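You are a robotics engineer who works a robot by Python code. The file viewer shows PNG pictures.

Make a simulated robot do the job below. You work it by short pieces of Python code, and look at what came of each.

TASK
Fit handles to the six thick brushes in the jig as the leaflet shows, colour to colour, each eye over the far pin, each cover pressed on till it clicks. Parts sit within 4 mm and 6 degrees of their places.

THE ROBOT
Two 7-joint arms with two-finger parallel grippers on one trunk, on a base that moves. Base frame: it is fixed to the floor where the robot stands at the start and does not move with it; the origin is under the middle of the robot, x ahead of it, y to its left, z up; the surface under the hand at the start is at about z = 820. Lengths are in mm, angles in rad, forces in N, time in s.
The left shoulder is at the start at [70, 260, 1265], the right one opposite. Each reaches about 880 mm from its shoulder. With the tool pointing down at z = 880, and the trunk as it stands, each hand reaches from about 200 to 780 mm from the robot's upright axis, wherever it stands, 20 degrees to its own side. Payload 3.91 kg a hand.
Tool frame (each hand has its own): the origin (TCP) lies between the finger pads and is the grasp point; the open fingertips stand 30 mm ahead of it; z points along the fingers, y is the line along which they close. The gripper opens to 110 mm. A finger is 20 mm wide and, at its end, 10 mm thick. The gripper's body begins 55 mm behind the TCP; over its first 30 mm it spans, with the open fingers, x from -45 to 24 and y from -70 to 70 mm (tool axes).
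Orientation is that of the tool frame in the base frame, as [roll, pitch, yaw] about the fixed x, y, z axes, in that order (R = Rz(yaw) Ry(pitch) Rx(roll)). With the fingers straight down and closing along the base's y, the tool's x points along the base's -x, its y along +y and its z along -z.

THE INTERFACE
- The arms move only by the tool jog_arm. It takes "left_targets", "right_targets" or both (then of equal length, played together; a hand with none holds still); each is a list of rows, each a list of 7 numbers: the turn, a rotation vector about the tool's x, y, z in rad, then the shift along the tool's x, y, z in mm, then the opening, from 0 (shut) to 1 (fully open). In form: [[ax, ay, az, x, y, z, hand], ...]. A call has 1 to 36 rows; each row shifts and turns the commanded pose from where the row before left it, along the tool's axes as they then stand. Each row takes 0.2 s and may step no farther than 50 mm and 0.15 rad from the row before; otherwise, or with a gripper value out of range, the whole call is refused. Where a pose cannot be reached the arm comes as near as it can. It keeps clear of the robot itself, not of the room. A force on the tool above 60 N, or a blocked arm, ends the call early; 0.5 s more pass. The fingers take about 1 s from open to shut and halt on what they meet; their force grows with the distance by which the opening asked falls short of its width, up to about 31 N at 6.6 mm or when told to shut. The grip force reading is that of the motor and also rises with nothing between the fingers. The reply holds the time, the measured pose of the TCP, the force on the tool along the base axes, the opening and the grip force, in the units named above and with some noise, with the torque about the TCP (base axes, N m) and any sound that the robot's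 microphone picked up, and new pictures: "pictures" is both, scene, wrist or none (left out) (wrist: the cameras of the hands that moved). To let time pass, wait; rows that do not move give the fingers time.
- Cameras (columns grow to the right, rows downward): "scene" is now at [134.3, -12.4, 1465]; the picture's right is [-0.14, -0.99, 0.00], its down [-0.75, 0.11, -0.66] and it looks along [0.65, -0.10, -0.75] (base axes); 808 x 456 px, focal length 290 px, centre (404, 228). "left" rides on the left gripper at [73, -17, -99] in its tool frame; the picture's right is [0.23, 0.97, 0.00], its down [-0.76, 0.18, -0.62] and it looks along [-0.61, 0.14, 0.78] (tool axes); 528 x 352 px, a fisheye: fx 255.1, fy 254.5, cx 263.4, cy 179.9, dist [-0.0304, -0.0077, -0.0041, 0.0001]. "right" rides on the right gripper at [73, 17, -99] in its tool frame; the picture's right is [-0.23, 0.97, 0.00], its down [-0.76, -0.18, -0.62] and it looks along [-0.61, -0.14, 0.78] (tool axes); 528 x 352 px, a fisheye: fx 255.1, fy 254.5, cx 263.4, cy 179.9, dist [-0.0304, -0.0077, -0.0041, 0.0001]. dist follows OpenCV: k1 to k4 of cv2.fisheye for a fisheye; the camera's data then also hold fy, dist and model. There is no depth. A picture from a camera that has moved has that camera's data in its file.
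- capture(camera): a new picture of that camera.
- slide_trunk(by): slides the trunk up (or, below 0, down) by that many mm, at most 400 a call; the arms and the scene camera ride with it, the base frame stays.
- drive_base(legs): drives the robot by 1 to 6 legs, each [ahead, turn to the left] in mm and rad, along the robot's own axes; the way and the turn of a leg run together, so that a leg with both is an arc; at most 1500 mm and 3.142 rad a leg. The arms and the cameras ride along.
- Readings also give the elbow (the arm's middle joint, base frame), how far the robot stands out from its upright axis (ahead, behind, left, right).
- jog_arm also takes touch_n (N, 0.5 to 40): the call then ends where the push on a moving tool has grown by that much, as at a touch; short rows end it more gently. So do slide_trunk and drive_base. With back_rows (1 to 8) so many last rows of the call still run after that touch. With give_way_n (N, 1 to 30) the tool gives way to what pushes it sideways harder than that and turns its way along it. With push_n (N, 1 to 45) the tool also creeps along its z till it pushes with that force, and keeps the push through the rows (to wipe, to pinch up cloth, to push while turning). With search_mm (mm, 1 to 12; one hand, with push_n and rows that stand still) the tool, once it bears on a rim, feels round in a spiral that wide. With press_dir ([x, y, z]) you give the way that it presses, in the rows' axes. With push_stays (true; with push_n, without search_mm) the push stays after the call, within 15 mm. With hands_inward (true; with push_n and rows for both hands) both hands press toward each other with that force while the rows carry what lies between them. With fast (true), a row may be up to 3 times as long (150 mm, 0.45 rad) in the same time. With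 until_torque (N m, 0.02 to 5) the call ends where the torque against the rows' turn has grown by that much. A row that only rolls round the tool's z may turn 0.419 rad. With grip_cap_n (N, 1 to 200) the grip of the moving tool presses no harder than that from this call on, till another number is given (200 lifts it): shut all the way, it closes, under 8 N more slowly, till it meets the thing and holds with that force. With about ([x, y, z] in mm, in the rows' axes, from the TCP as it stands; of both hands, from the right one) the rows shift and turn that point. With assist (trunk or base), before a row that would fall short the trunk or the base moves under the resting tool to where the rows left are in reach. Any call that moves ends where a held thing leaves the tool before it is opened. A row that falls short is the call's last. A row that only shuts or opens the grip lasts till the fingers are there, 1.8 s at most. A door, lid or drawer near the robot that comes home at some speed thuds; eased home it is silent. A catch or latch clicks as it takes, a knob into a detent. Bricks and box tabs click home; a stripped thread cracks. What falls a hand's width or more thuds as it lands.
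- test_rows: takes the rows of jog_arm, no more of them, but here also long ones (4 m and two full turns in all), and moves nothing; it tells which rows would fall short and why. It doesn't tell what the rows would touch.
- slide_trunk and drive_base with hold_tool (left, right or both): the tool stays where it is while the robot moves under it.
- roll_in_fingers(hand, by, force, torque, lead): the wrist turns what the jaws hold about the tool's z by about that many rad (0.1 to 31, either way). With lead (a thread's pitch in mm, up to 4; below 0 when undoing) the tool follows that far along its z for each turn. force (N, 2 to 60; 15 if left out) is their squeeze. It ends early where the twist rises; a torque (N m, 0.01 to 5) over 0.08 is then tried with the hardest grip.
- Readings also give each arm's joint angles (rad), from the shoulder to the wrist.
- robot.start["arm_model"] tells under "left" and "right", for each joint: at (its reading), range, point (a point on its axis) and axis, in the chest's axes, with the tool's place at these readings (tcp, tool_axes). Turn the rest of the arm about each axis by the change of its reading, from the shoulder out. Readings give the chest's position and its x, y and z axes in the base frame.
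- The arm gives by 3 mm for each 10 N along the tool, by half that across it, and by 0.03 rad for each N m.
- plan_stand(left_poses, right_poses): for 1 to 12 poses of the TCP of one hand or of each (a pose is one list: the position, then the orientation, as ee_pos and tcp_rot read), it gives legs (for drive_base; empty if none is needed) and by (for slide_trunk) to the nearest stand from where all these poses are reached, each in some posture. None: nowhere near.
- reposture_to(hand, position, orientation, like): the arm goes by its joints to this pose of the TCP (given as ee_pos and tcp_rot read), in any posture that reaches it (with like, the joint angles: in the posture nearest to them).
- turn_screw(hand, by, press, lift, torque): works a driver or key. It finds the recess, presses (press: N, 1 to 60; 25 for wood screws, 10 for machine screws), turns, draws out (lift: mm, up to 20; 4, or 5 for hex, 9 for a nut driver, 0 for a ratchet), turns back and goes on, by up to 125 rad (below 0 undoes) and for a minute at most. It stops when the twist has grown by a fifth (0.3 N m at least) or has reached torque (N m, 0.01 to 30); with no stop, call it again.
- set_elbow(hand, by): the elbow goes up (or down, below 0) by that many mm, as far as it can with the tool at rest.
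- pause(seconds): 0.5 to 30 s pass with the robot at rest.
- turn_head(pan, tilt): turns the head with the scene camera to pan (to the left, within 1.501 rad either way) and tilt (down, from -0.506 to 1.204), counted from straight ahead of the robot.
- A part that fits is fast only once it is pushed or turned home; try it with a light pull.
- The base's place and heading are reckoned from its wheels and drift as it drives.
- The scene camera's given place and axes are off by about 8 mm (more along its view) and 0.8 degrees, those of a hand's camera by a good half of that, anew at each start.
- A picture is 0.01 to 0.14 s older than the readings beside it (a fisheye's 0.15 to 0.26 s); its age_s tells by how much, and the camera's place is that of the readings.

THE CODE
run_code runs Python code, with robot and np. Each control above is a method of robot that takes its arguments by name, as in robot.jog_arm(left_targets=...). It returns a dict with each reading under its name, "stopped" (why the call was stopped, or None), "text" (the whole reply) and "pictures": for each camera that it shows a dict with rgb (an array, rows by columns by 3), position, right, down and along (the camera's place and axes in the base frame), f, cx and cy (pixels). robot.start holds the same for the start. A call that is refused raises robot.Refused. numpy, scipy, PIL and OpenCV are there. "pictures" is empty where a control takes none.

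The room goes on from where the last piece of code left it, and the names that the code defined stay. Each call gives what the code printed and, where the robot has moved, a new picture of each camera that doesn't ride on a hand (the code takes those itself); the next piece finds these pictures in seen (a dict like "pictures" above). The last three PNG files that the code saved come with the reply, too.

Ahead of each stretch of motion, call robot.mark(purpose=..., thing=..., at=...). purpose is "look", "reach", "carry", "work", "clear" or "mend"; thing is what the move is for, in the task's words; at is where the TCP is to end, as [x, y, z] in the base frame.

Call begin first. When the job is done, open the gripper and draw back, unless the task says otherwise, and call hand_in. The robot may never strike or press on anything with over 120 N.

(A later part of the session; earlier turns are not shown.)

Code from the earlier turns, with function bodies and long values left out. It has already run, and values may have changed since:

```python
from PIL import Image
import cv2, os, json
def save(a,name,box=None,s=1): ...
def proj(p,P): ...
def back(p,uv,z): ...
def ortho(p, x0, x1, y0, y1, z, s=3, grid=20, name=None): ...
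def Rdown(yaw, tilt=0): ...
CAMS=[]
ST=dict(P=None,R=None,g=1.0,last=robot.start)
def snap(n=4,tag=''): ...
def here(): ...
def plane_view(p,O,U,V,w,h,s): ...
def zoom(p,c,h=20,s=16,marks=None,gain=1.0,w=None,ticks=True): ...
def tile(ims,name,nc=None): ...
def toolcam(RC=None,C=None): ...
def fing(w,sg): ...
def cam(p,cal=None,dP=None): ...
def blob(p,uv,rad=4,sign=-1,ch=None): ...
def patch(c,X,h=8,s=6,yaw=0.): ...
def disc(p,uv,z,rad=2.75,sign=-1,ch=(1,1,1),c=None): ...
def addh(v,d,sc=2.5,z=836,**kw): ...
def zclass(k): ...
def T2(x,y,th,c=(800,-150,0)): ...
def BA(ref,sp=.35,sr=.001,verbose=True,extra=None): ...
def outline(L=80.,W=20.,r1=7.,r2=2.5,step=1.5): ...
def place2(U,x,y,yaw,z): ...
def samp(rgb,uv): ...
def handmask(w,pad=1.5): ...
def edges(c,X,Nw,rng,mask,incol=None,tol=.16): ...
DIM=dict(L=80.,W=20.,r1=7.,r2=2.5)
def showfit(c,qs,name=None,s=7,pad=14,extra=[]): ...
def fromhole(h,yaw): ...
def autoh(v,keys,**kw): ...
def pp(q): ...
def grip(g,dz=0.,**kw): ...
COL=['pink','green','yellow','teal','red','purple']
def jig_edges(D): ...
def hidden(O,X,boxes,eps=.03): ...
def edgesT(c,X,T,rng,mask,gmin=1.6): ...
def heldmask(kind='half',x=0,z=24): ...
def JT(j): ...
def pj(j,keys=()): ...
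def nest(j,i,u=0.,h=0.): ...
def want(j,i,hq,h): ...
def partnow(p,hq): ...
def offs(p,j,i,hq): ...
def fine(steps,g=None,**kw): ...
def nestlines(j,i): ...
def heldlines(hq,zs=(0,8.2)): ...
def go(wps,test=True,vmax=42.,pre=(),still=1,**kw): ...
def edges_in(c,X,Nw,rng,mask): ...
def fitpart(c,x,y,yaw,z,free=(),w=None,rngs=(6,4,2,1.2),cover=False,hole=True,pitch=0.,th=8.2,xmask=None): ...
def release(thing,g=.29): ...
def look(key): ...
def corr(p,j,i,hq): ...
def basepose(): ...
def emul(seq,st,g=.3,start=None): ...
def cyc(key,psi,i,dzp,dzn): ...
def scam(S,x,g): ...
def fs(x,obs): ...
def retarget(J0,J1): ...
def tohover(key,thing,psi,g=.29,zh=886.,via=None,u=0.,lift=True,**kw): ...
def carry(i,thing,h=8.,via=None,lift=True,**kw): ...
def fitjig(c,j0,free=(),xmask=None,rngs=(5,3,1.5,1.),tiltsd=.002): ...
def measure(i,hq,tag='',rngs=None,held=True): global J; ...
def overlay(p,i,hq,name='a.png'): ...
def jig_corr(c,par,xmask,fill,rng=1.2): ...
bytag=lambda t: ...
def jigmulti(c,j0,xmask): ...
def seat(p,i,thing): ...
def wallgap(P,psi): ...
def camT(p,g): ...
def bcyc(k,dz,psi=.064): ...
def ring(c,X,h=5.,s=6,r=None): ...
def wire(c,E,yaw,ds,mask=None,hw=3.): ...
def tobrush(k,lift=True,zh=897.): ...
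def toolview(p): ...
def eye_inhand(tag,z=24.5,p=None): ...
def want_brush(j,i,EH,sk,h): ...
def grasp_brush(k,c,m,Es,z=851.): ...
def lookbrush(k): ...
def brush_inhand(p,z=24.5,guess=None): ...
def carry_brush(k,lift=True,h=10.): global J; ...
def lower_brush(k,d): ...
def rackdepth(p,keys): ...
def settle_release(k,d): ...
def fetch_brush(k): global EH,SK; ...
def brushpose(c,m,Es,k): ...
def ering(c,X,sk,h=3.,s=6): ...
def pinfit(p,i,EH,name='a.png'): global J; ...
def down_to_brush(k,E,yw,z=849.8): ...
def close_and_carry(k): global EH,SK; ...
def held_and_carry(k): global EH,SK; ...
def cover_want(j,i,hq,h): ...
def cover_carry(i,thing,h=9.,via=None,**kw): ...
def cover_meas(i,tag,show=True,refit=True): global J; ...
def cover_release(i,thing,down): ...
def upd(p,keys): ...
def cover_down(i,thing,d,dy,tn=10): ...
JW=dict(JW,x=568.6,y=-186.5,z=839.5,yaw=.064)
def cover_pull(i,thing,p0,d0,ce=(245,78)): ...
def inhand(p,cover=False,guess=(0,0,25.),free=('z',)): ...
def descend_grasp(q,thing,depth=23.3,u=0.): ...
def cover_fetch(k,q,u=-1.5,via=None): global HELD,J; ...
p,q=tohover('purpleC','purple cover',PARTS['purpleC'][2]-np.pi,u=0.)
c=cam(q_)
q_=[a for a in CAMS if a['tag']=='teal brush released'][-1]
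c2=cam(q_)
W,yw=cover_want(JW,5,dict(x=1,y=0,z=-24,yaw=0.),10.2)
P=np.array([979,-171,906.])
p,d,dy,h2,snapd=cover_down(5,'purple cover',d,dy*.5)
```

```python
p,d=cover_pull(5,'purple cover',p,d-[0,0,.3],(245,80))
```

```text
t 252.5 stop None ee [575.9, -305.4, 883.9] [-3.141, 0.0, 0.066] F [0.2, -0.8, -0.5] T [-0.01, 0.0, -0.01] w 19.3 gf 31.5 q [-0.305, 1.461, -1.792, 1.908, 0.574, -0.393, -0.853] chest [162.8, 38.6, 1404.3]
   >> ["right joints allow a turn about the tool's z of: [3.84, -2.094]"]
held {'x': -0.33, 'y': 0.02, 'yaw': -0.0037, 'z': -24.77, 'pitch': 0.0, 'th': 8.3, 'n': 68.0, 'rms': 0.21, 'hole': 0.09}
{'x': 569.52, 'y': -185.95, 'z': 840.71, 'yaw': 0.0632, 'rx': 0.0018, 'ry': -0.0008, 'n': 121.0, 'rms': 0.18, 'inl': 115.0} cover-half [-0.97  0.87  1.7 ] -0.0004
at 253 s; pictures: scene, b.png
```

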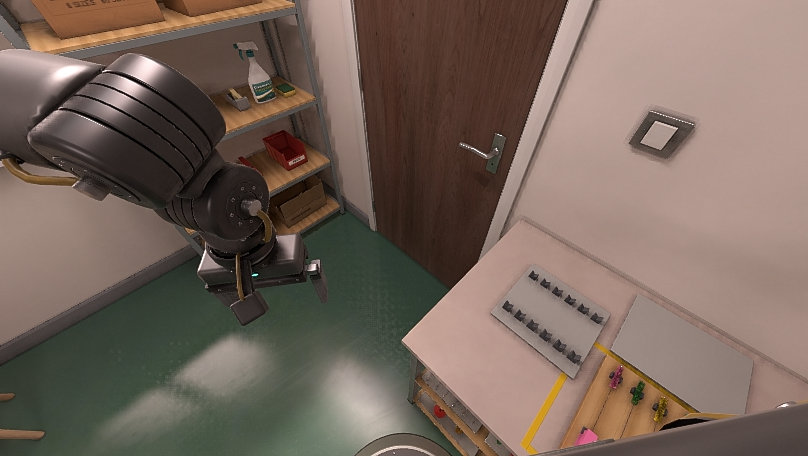

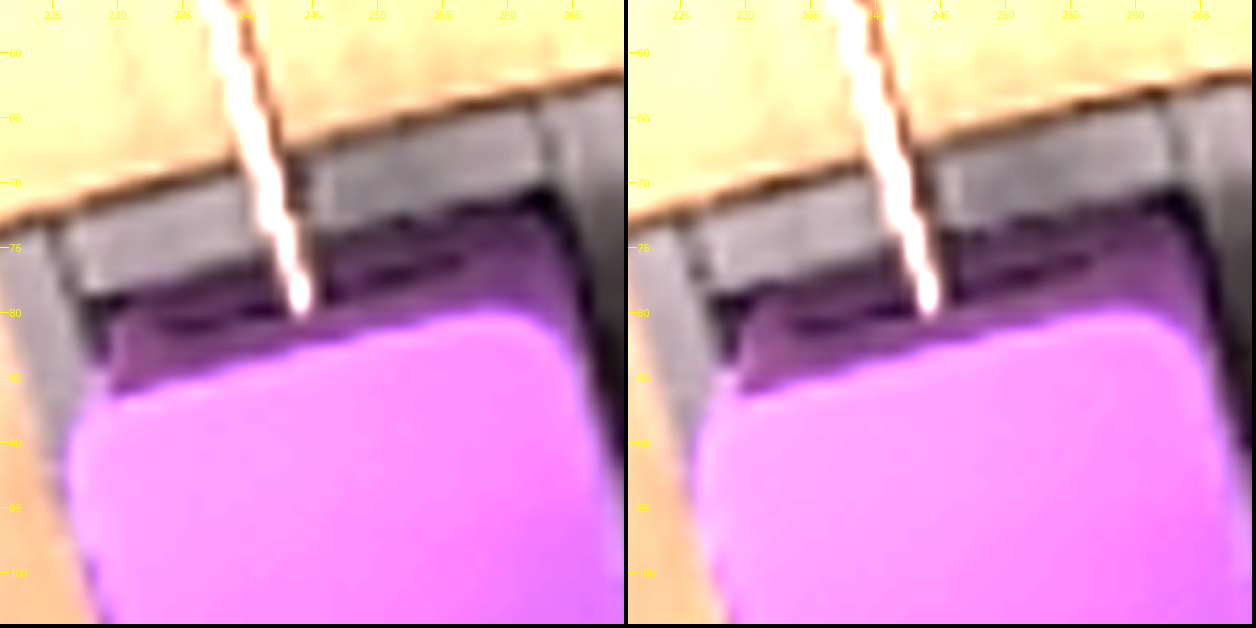

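```python
p=cover_release(5,'purple cover',1.1)
Image.open('a.png').save('b.png')
P,R=here(); y0=ST['yaw']; T=np.array([655.,-225.,1030.])
robot.mark(purpose='clear',thing='finished brushes',at=T.tolist())
r=go([(P+[0,0,25],y0,.29),(P+[8,8,55],y0,.4),(T,y0,1.)],still=2)
p=snap(10,'final'); save(cv2.resize(p['rgb'],None,fx=2.8,fy=2.8,interpolation=cv2.INTER_CUBIC),'a.png')
```

```text
t 253.2 stop None ee [575.4, -303.8, 882.5] [3.14, 0.0, 0.066] F [-0.6, 0.1, -0.4] T [0.01, 0.01, 0.01] w 31.8 gf 0.0 q [-0.304, 1.459, -1.791, 1.904, 0.572, -0.393, -0.85] chest [162.5, 39.0, 1404.3]
   >> ["right joints allow a turn about the tool's z of: [3.84, -2.094]"]
cover top in nest frame [-0.5   0.31 17.43] -0.0007 114 0.22
t 255.2 stop None ee [654.0, -228.3, 1029.0] [3.137, 0.002, 0.065] F [-0.7, 0.1, 0.2] T [-0.01, -0.01, 0.0] w 110.3 gf 0.1 q [-0.267, 1.963, -1.569, 2.276, 0.276, -0.302, -0.721] chest [162.4, 39.0, 1404.3]
   >> ["right joints allow a turn about the tool's z of: [3.665, -2.269]"]
   cam-derived [ 654.3 -228.1 1029.3] -3.078 zaxis [-9.0e-04 -2.5e-03 -1.0e+00] rows 8
at 255 s; pictures: scene, b.png, a.png
```

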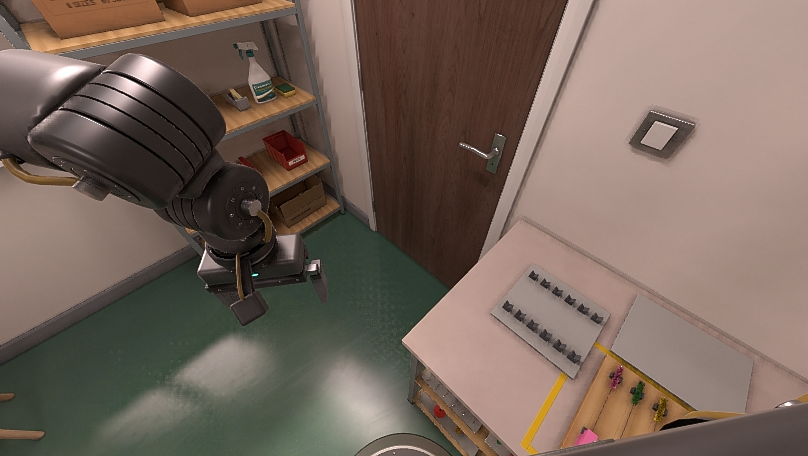

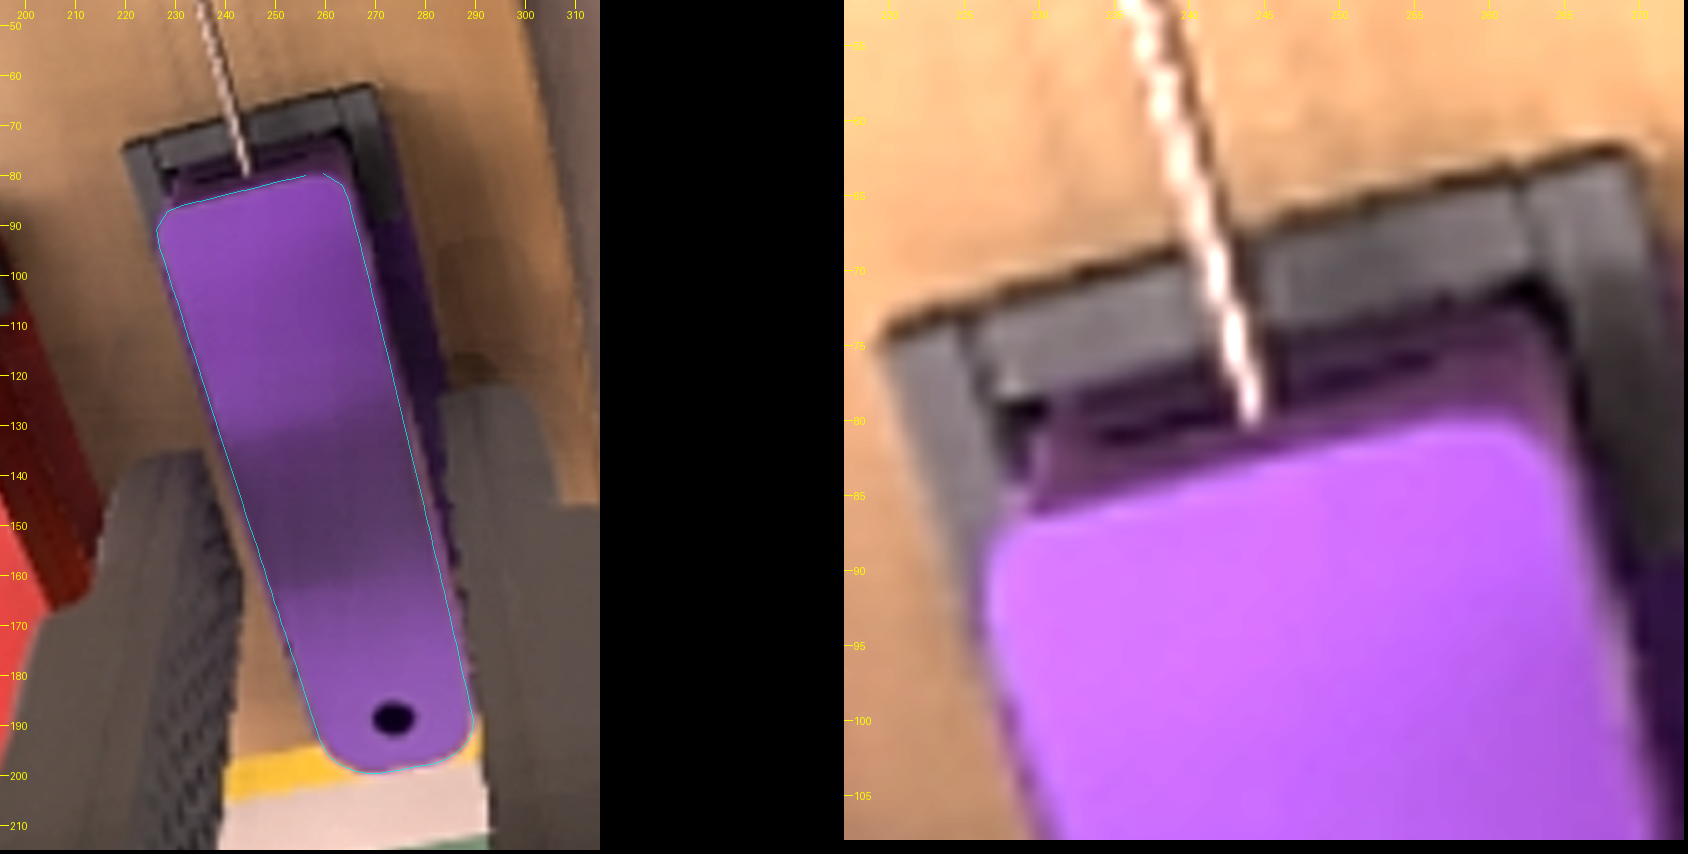

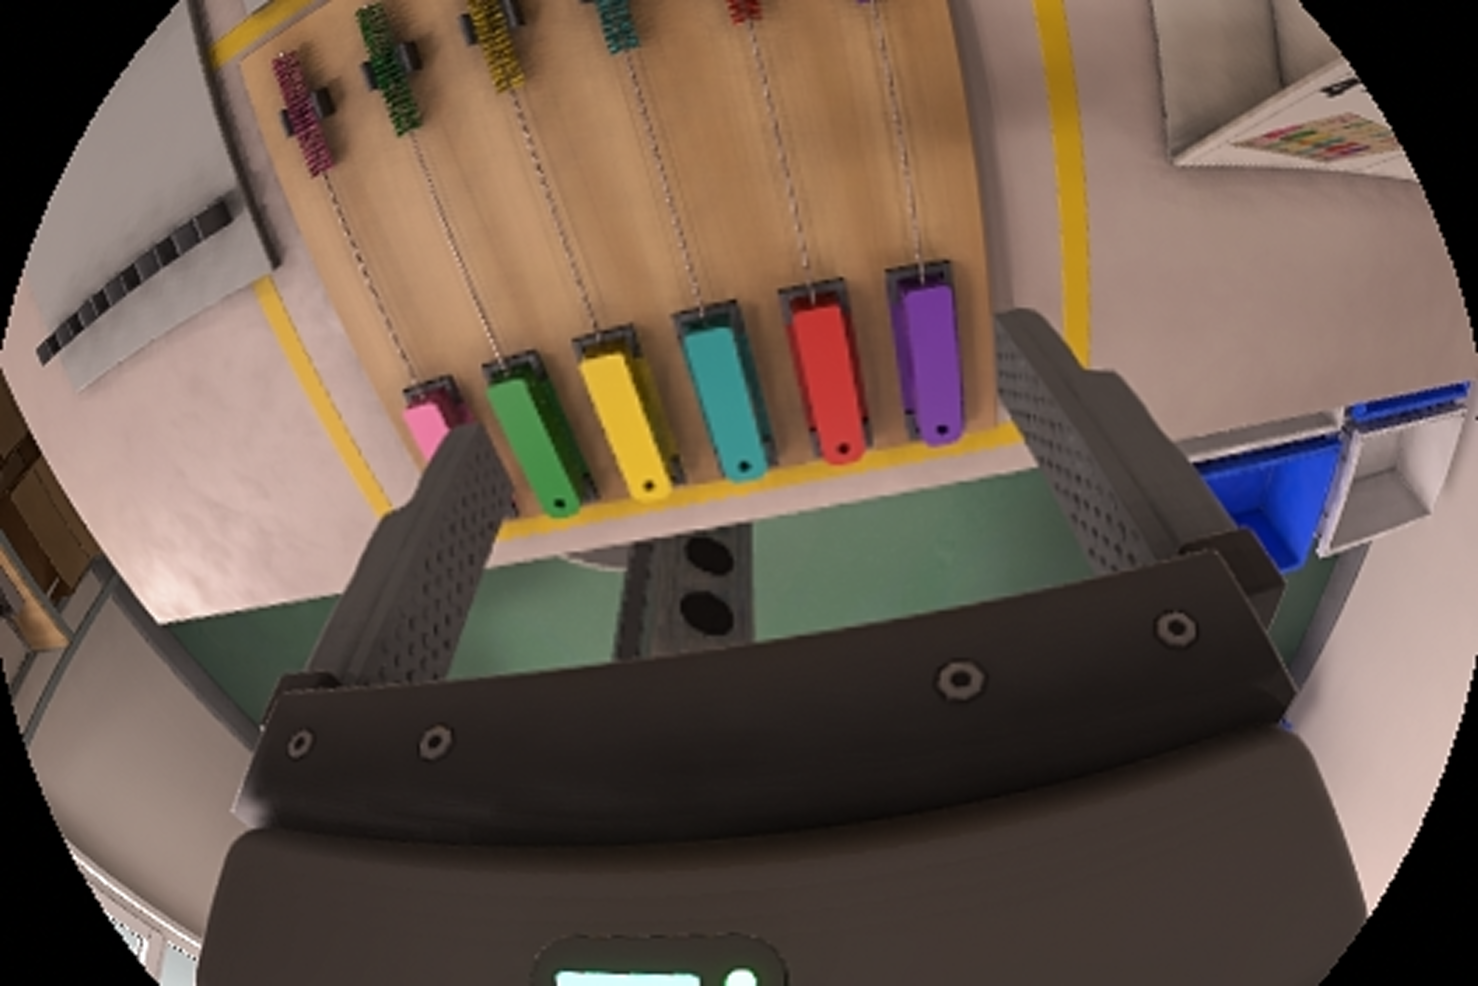

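```python
c=cam(p); j=jigmulti(c,dict(JW),None); print(pj(j,('inl',))); U,_=outline(**DIM); mk=[]
for i in range(6):
    N=nest(j,i,0,17.3); mk.append(proj(c,place2(U,N[0],N[1],j['yaw'],N[2])))
    f_=fitpart(c,N[0],N[1],j['yaw'],N[2],hole=False,rngs=(2,1.2,1.2)); print(COL[i],(np.array([f_['x'],f_['y']])-N[:2]).round(1),round(f_['yaw']-j['yaw'],3),f_['n'])
tile([zoom(p,(245,138),52,7,mk,1.3,110),zoom(p,(245,138),52,7,[],1.3,110)],'a.png',1)
ortho(c,500,820,-360,-20,849.,s=3,grid=0,name='b.png')
```

```text
{'x': 569.13, 'y': -186.12, 'z': 840.33, 'yaw': 0.0634, 'rx': -0.0007, 'ry': -0.0, 'n': 152.0, 'rms': 0.25, 'inl': 122.0}
pink [-0.2  0.9] -0.022 38
green [-0.5 -0.4] 0.01 123
yellow [-0.6 -0.2] 0.004 123
teal [ 0.1 -0.4] -0.003 123
red [-0.7  0.3] 0.008 123
purple [-0.6  0.4] -0.002 123
at 255 s; pictures: a.png, b.png
```

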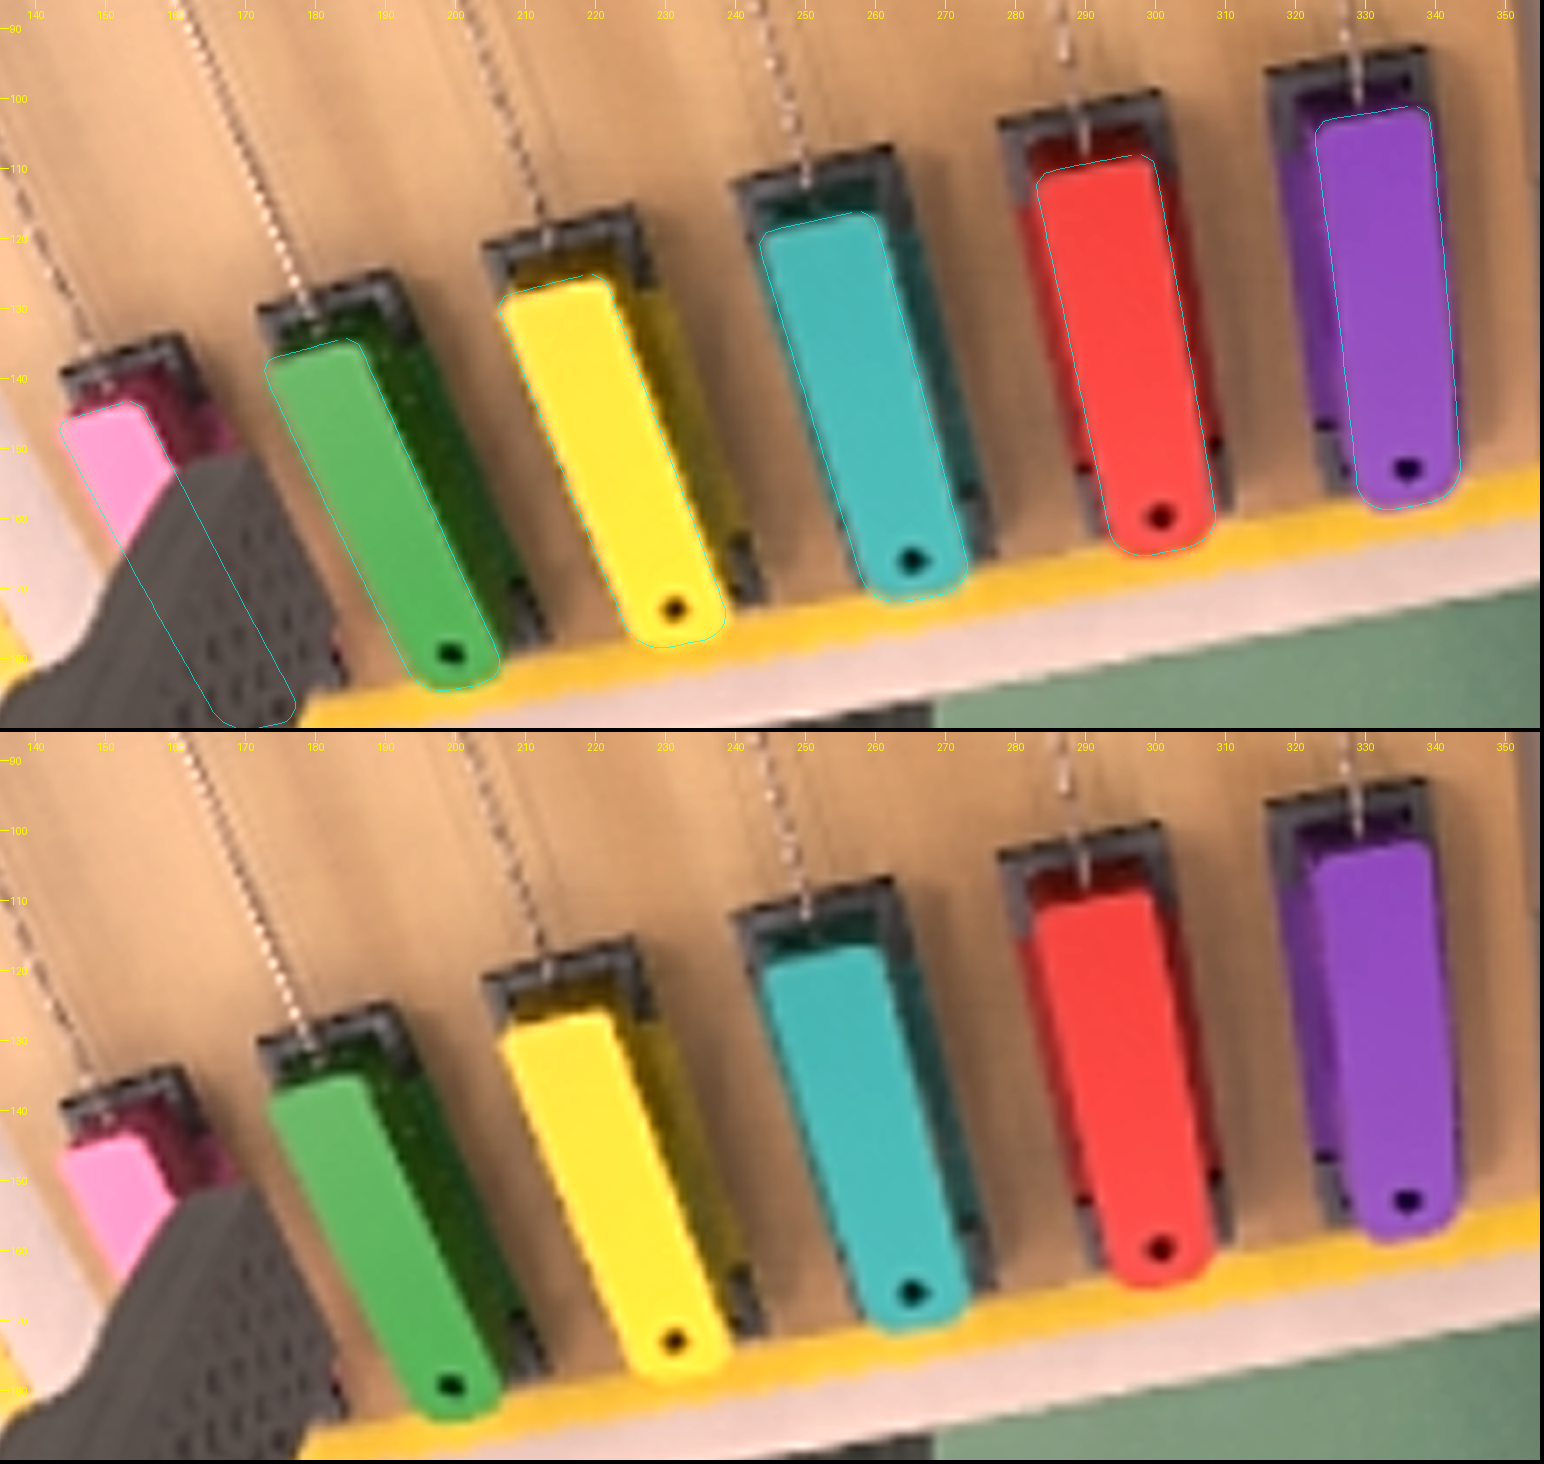

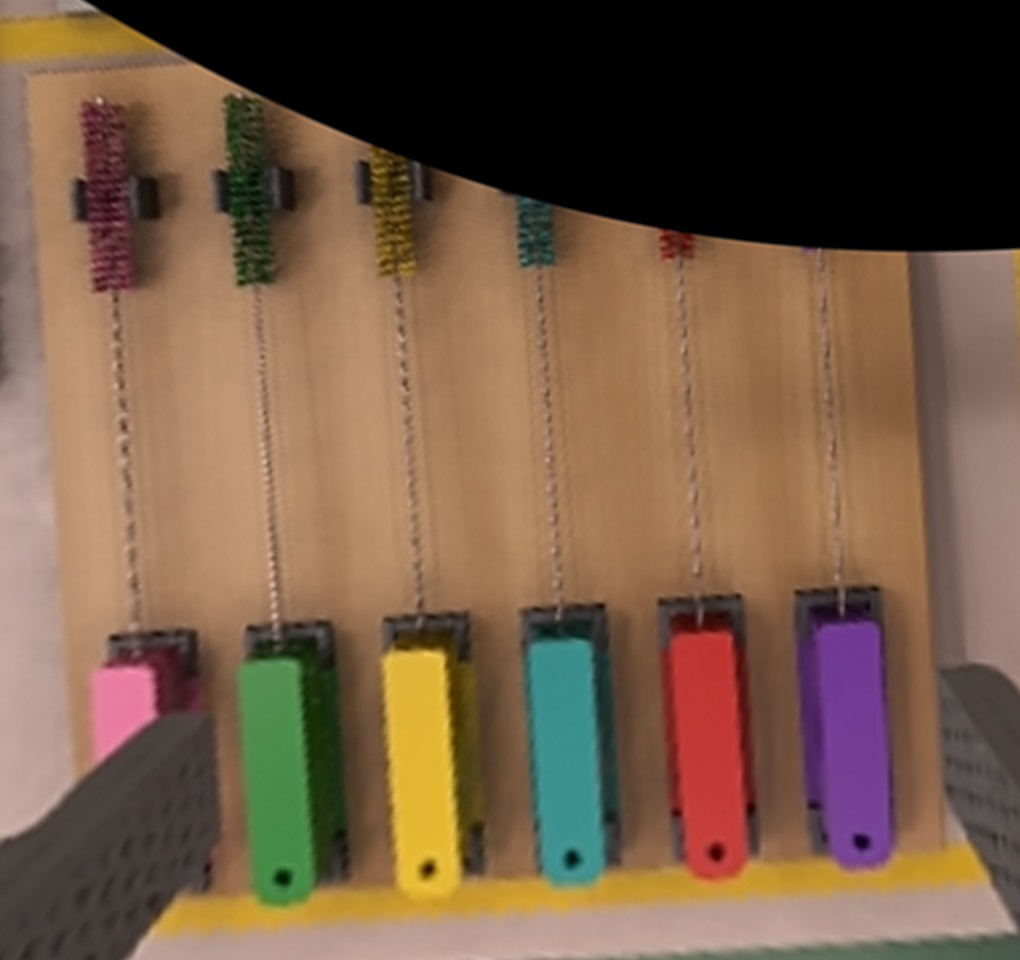

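Request:
hand_in()

```text
Handed in.
```

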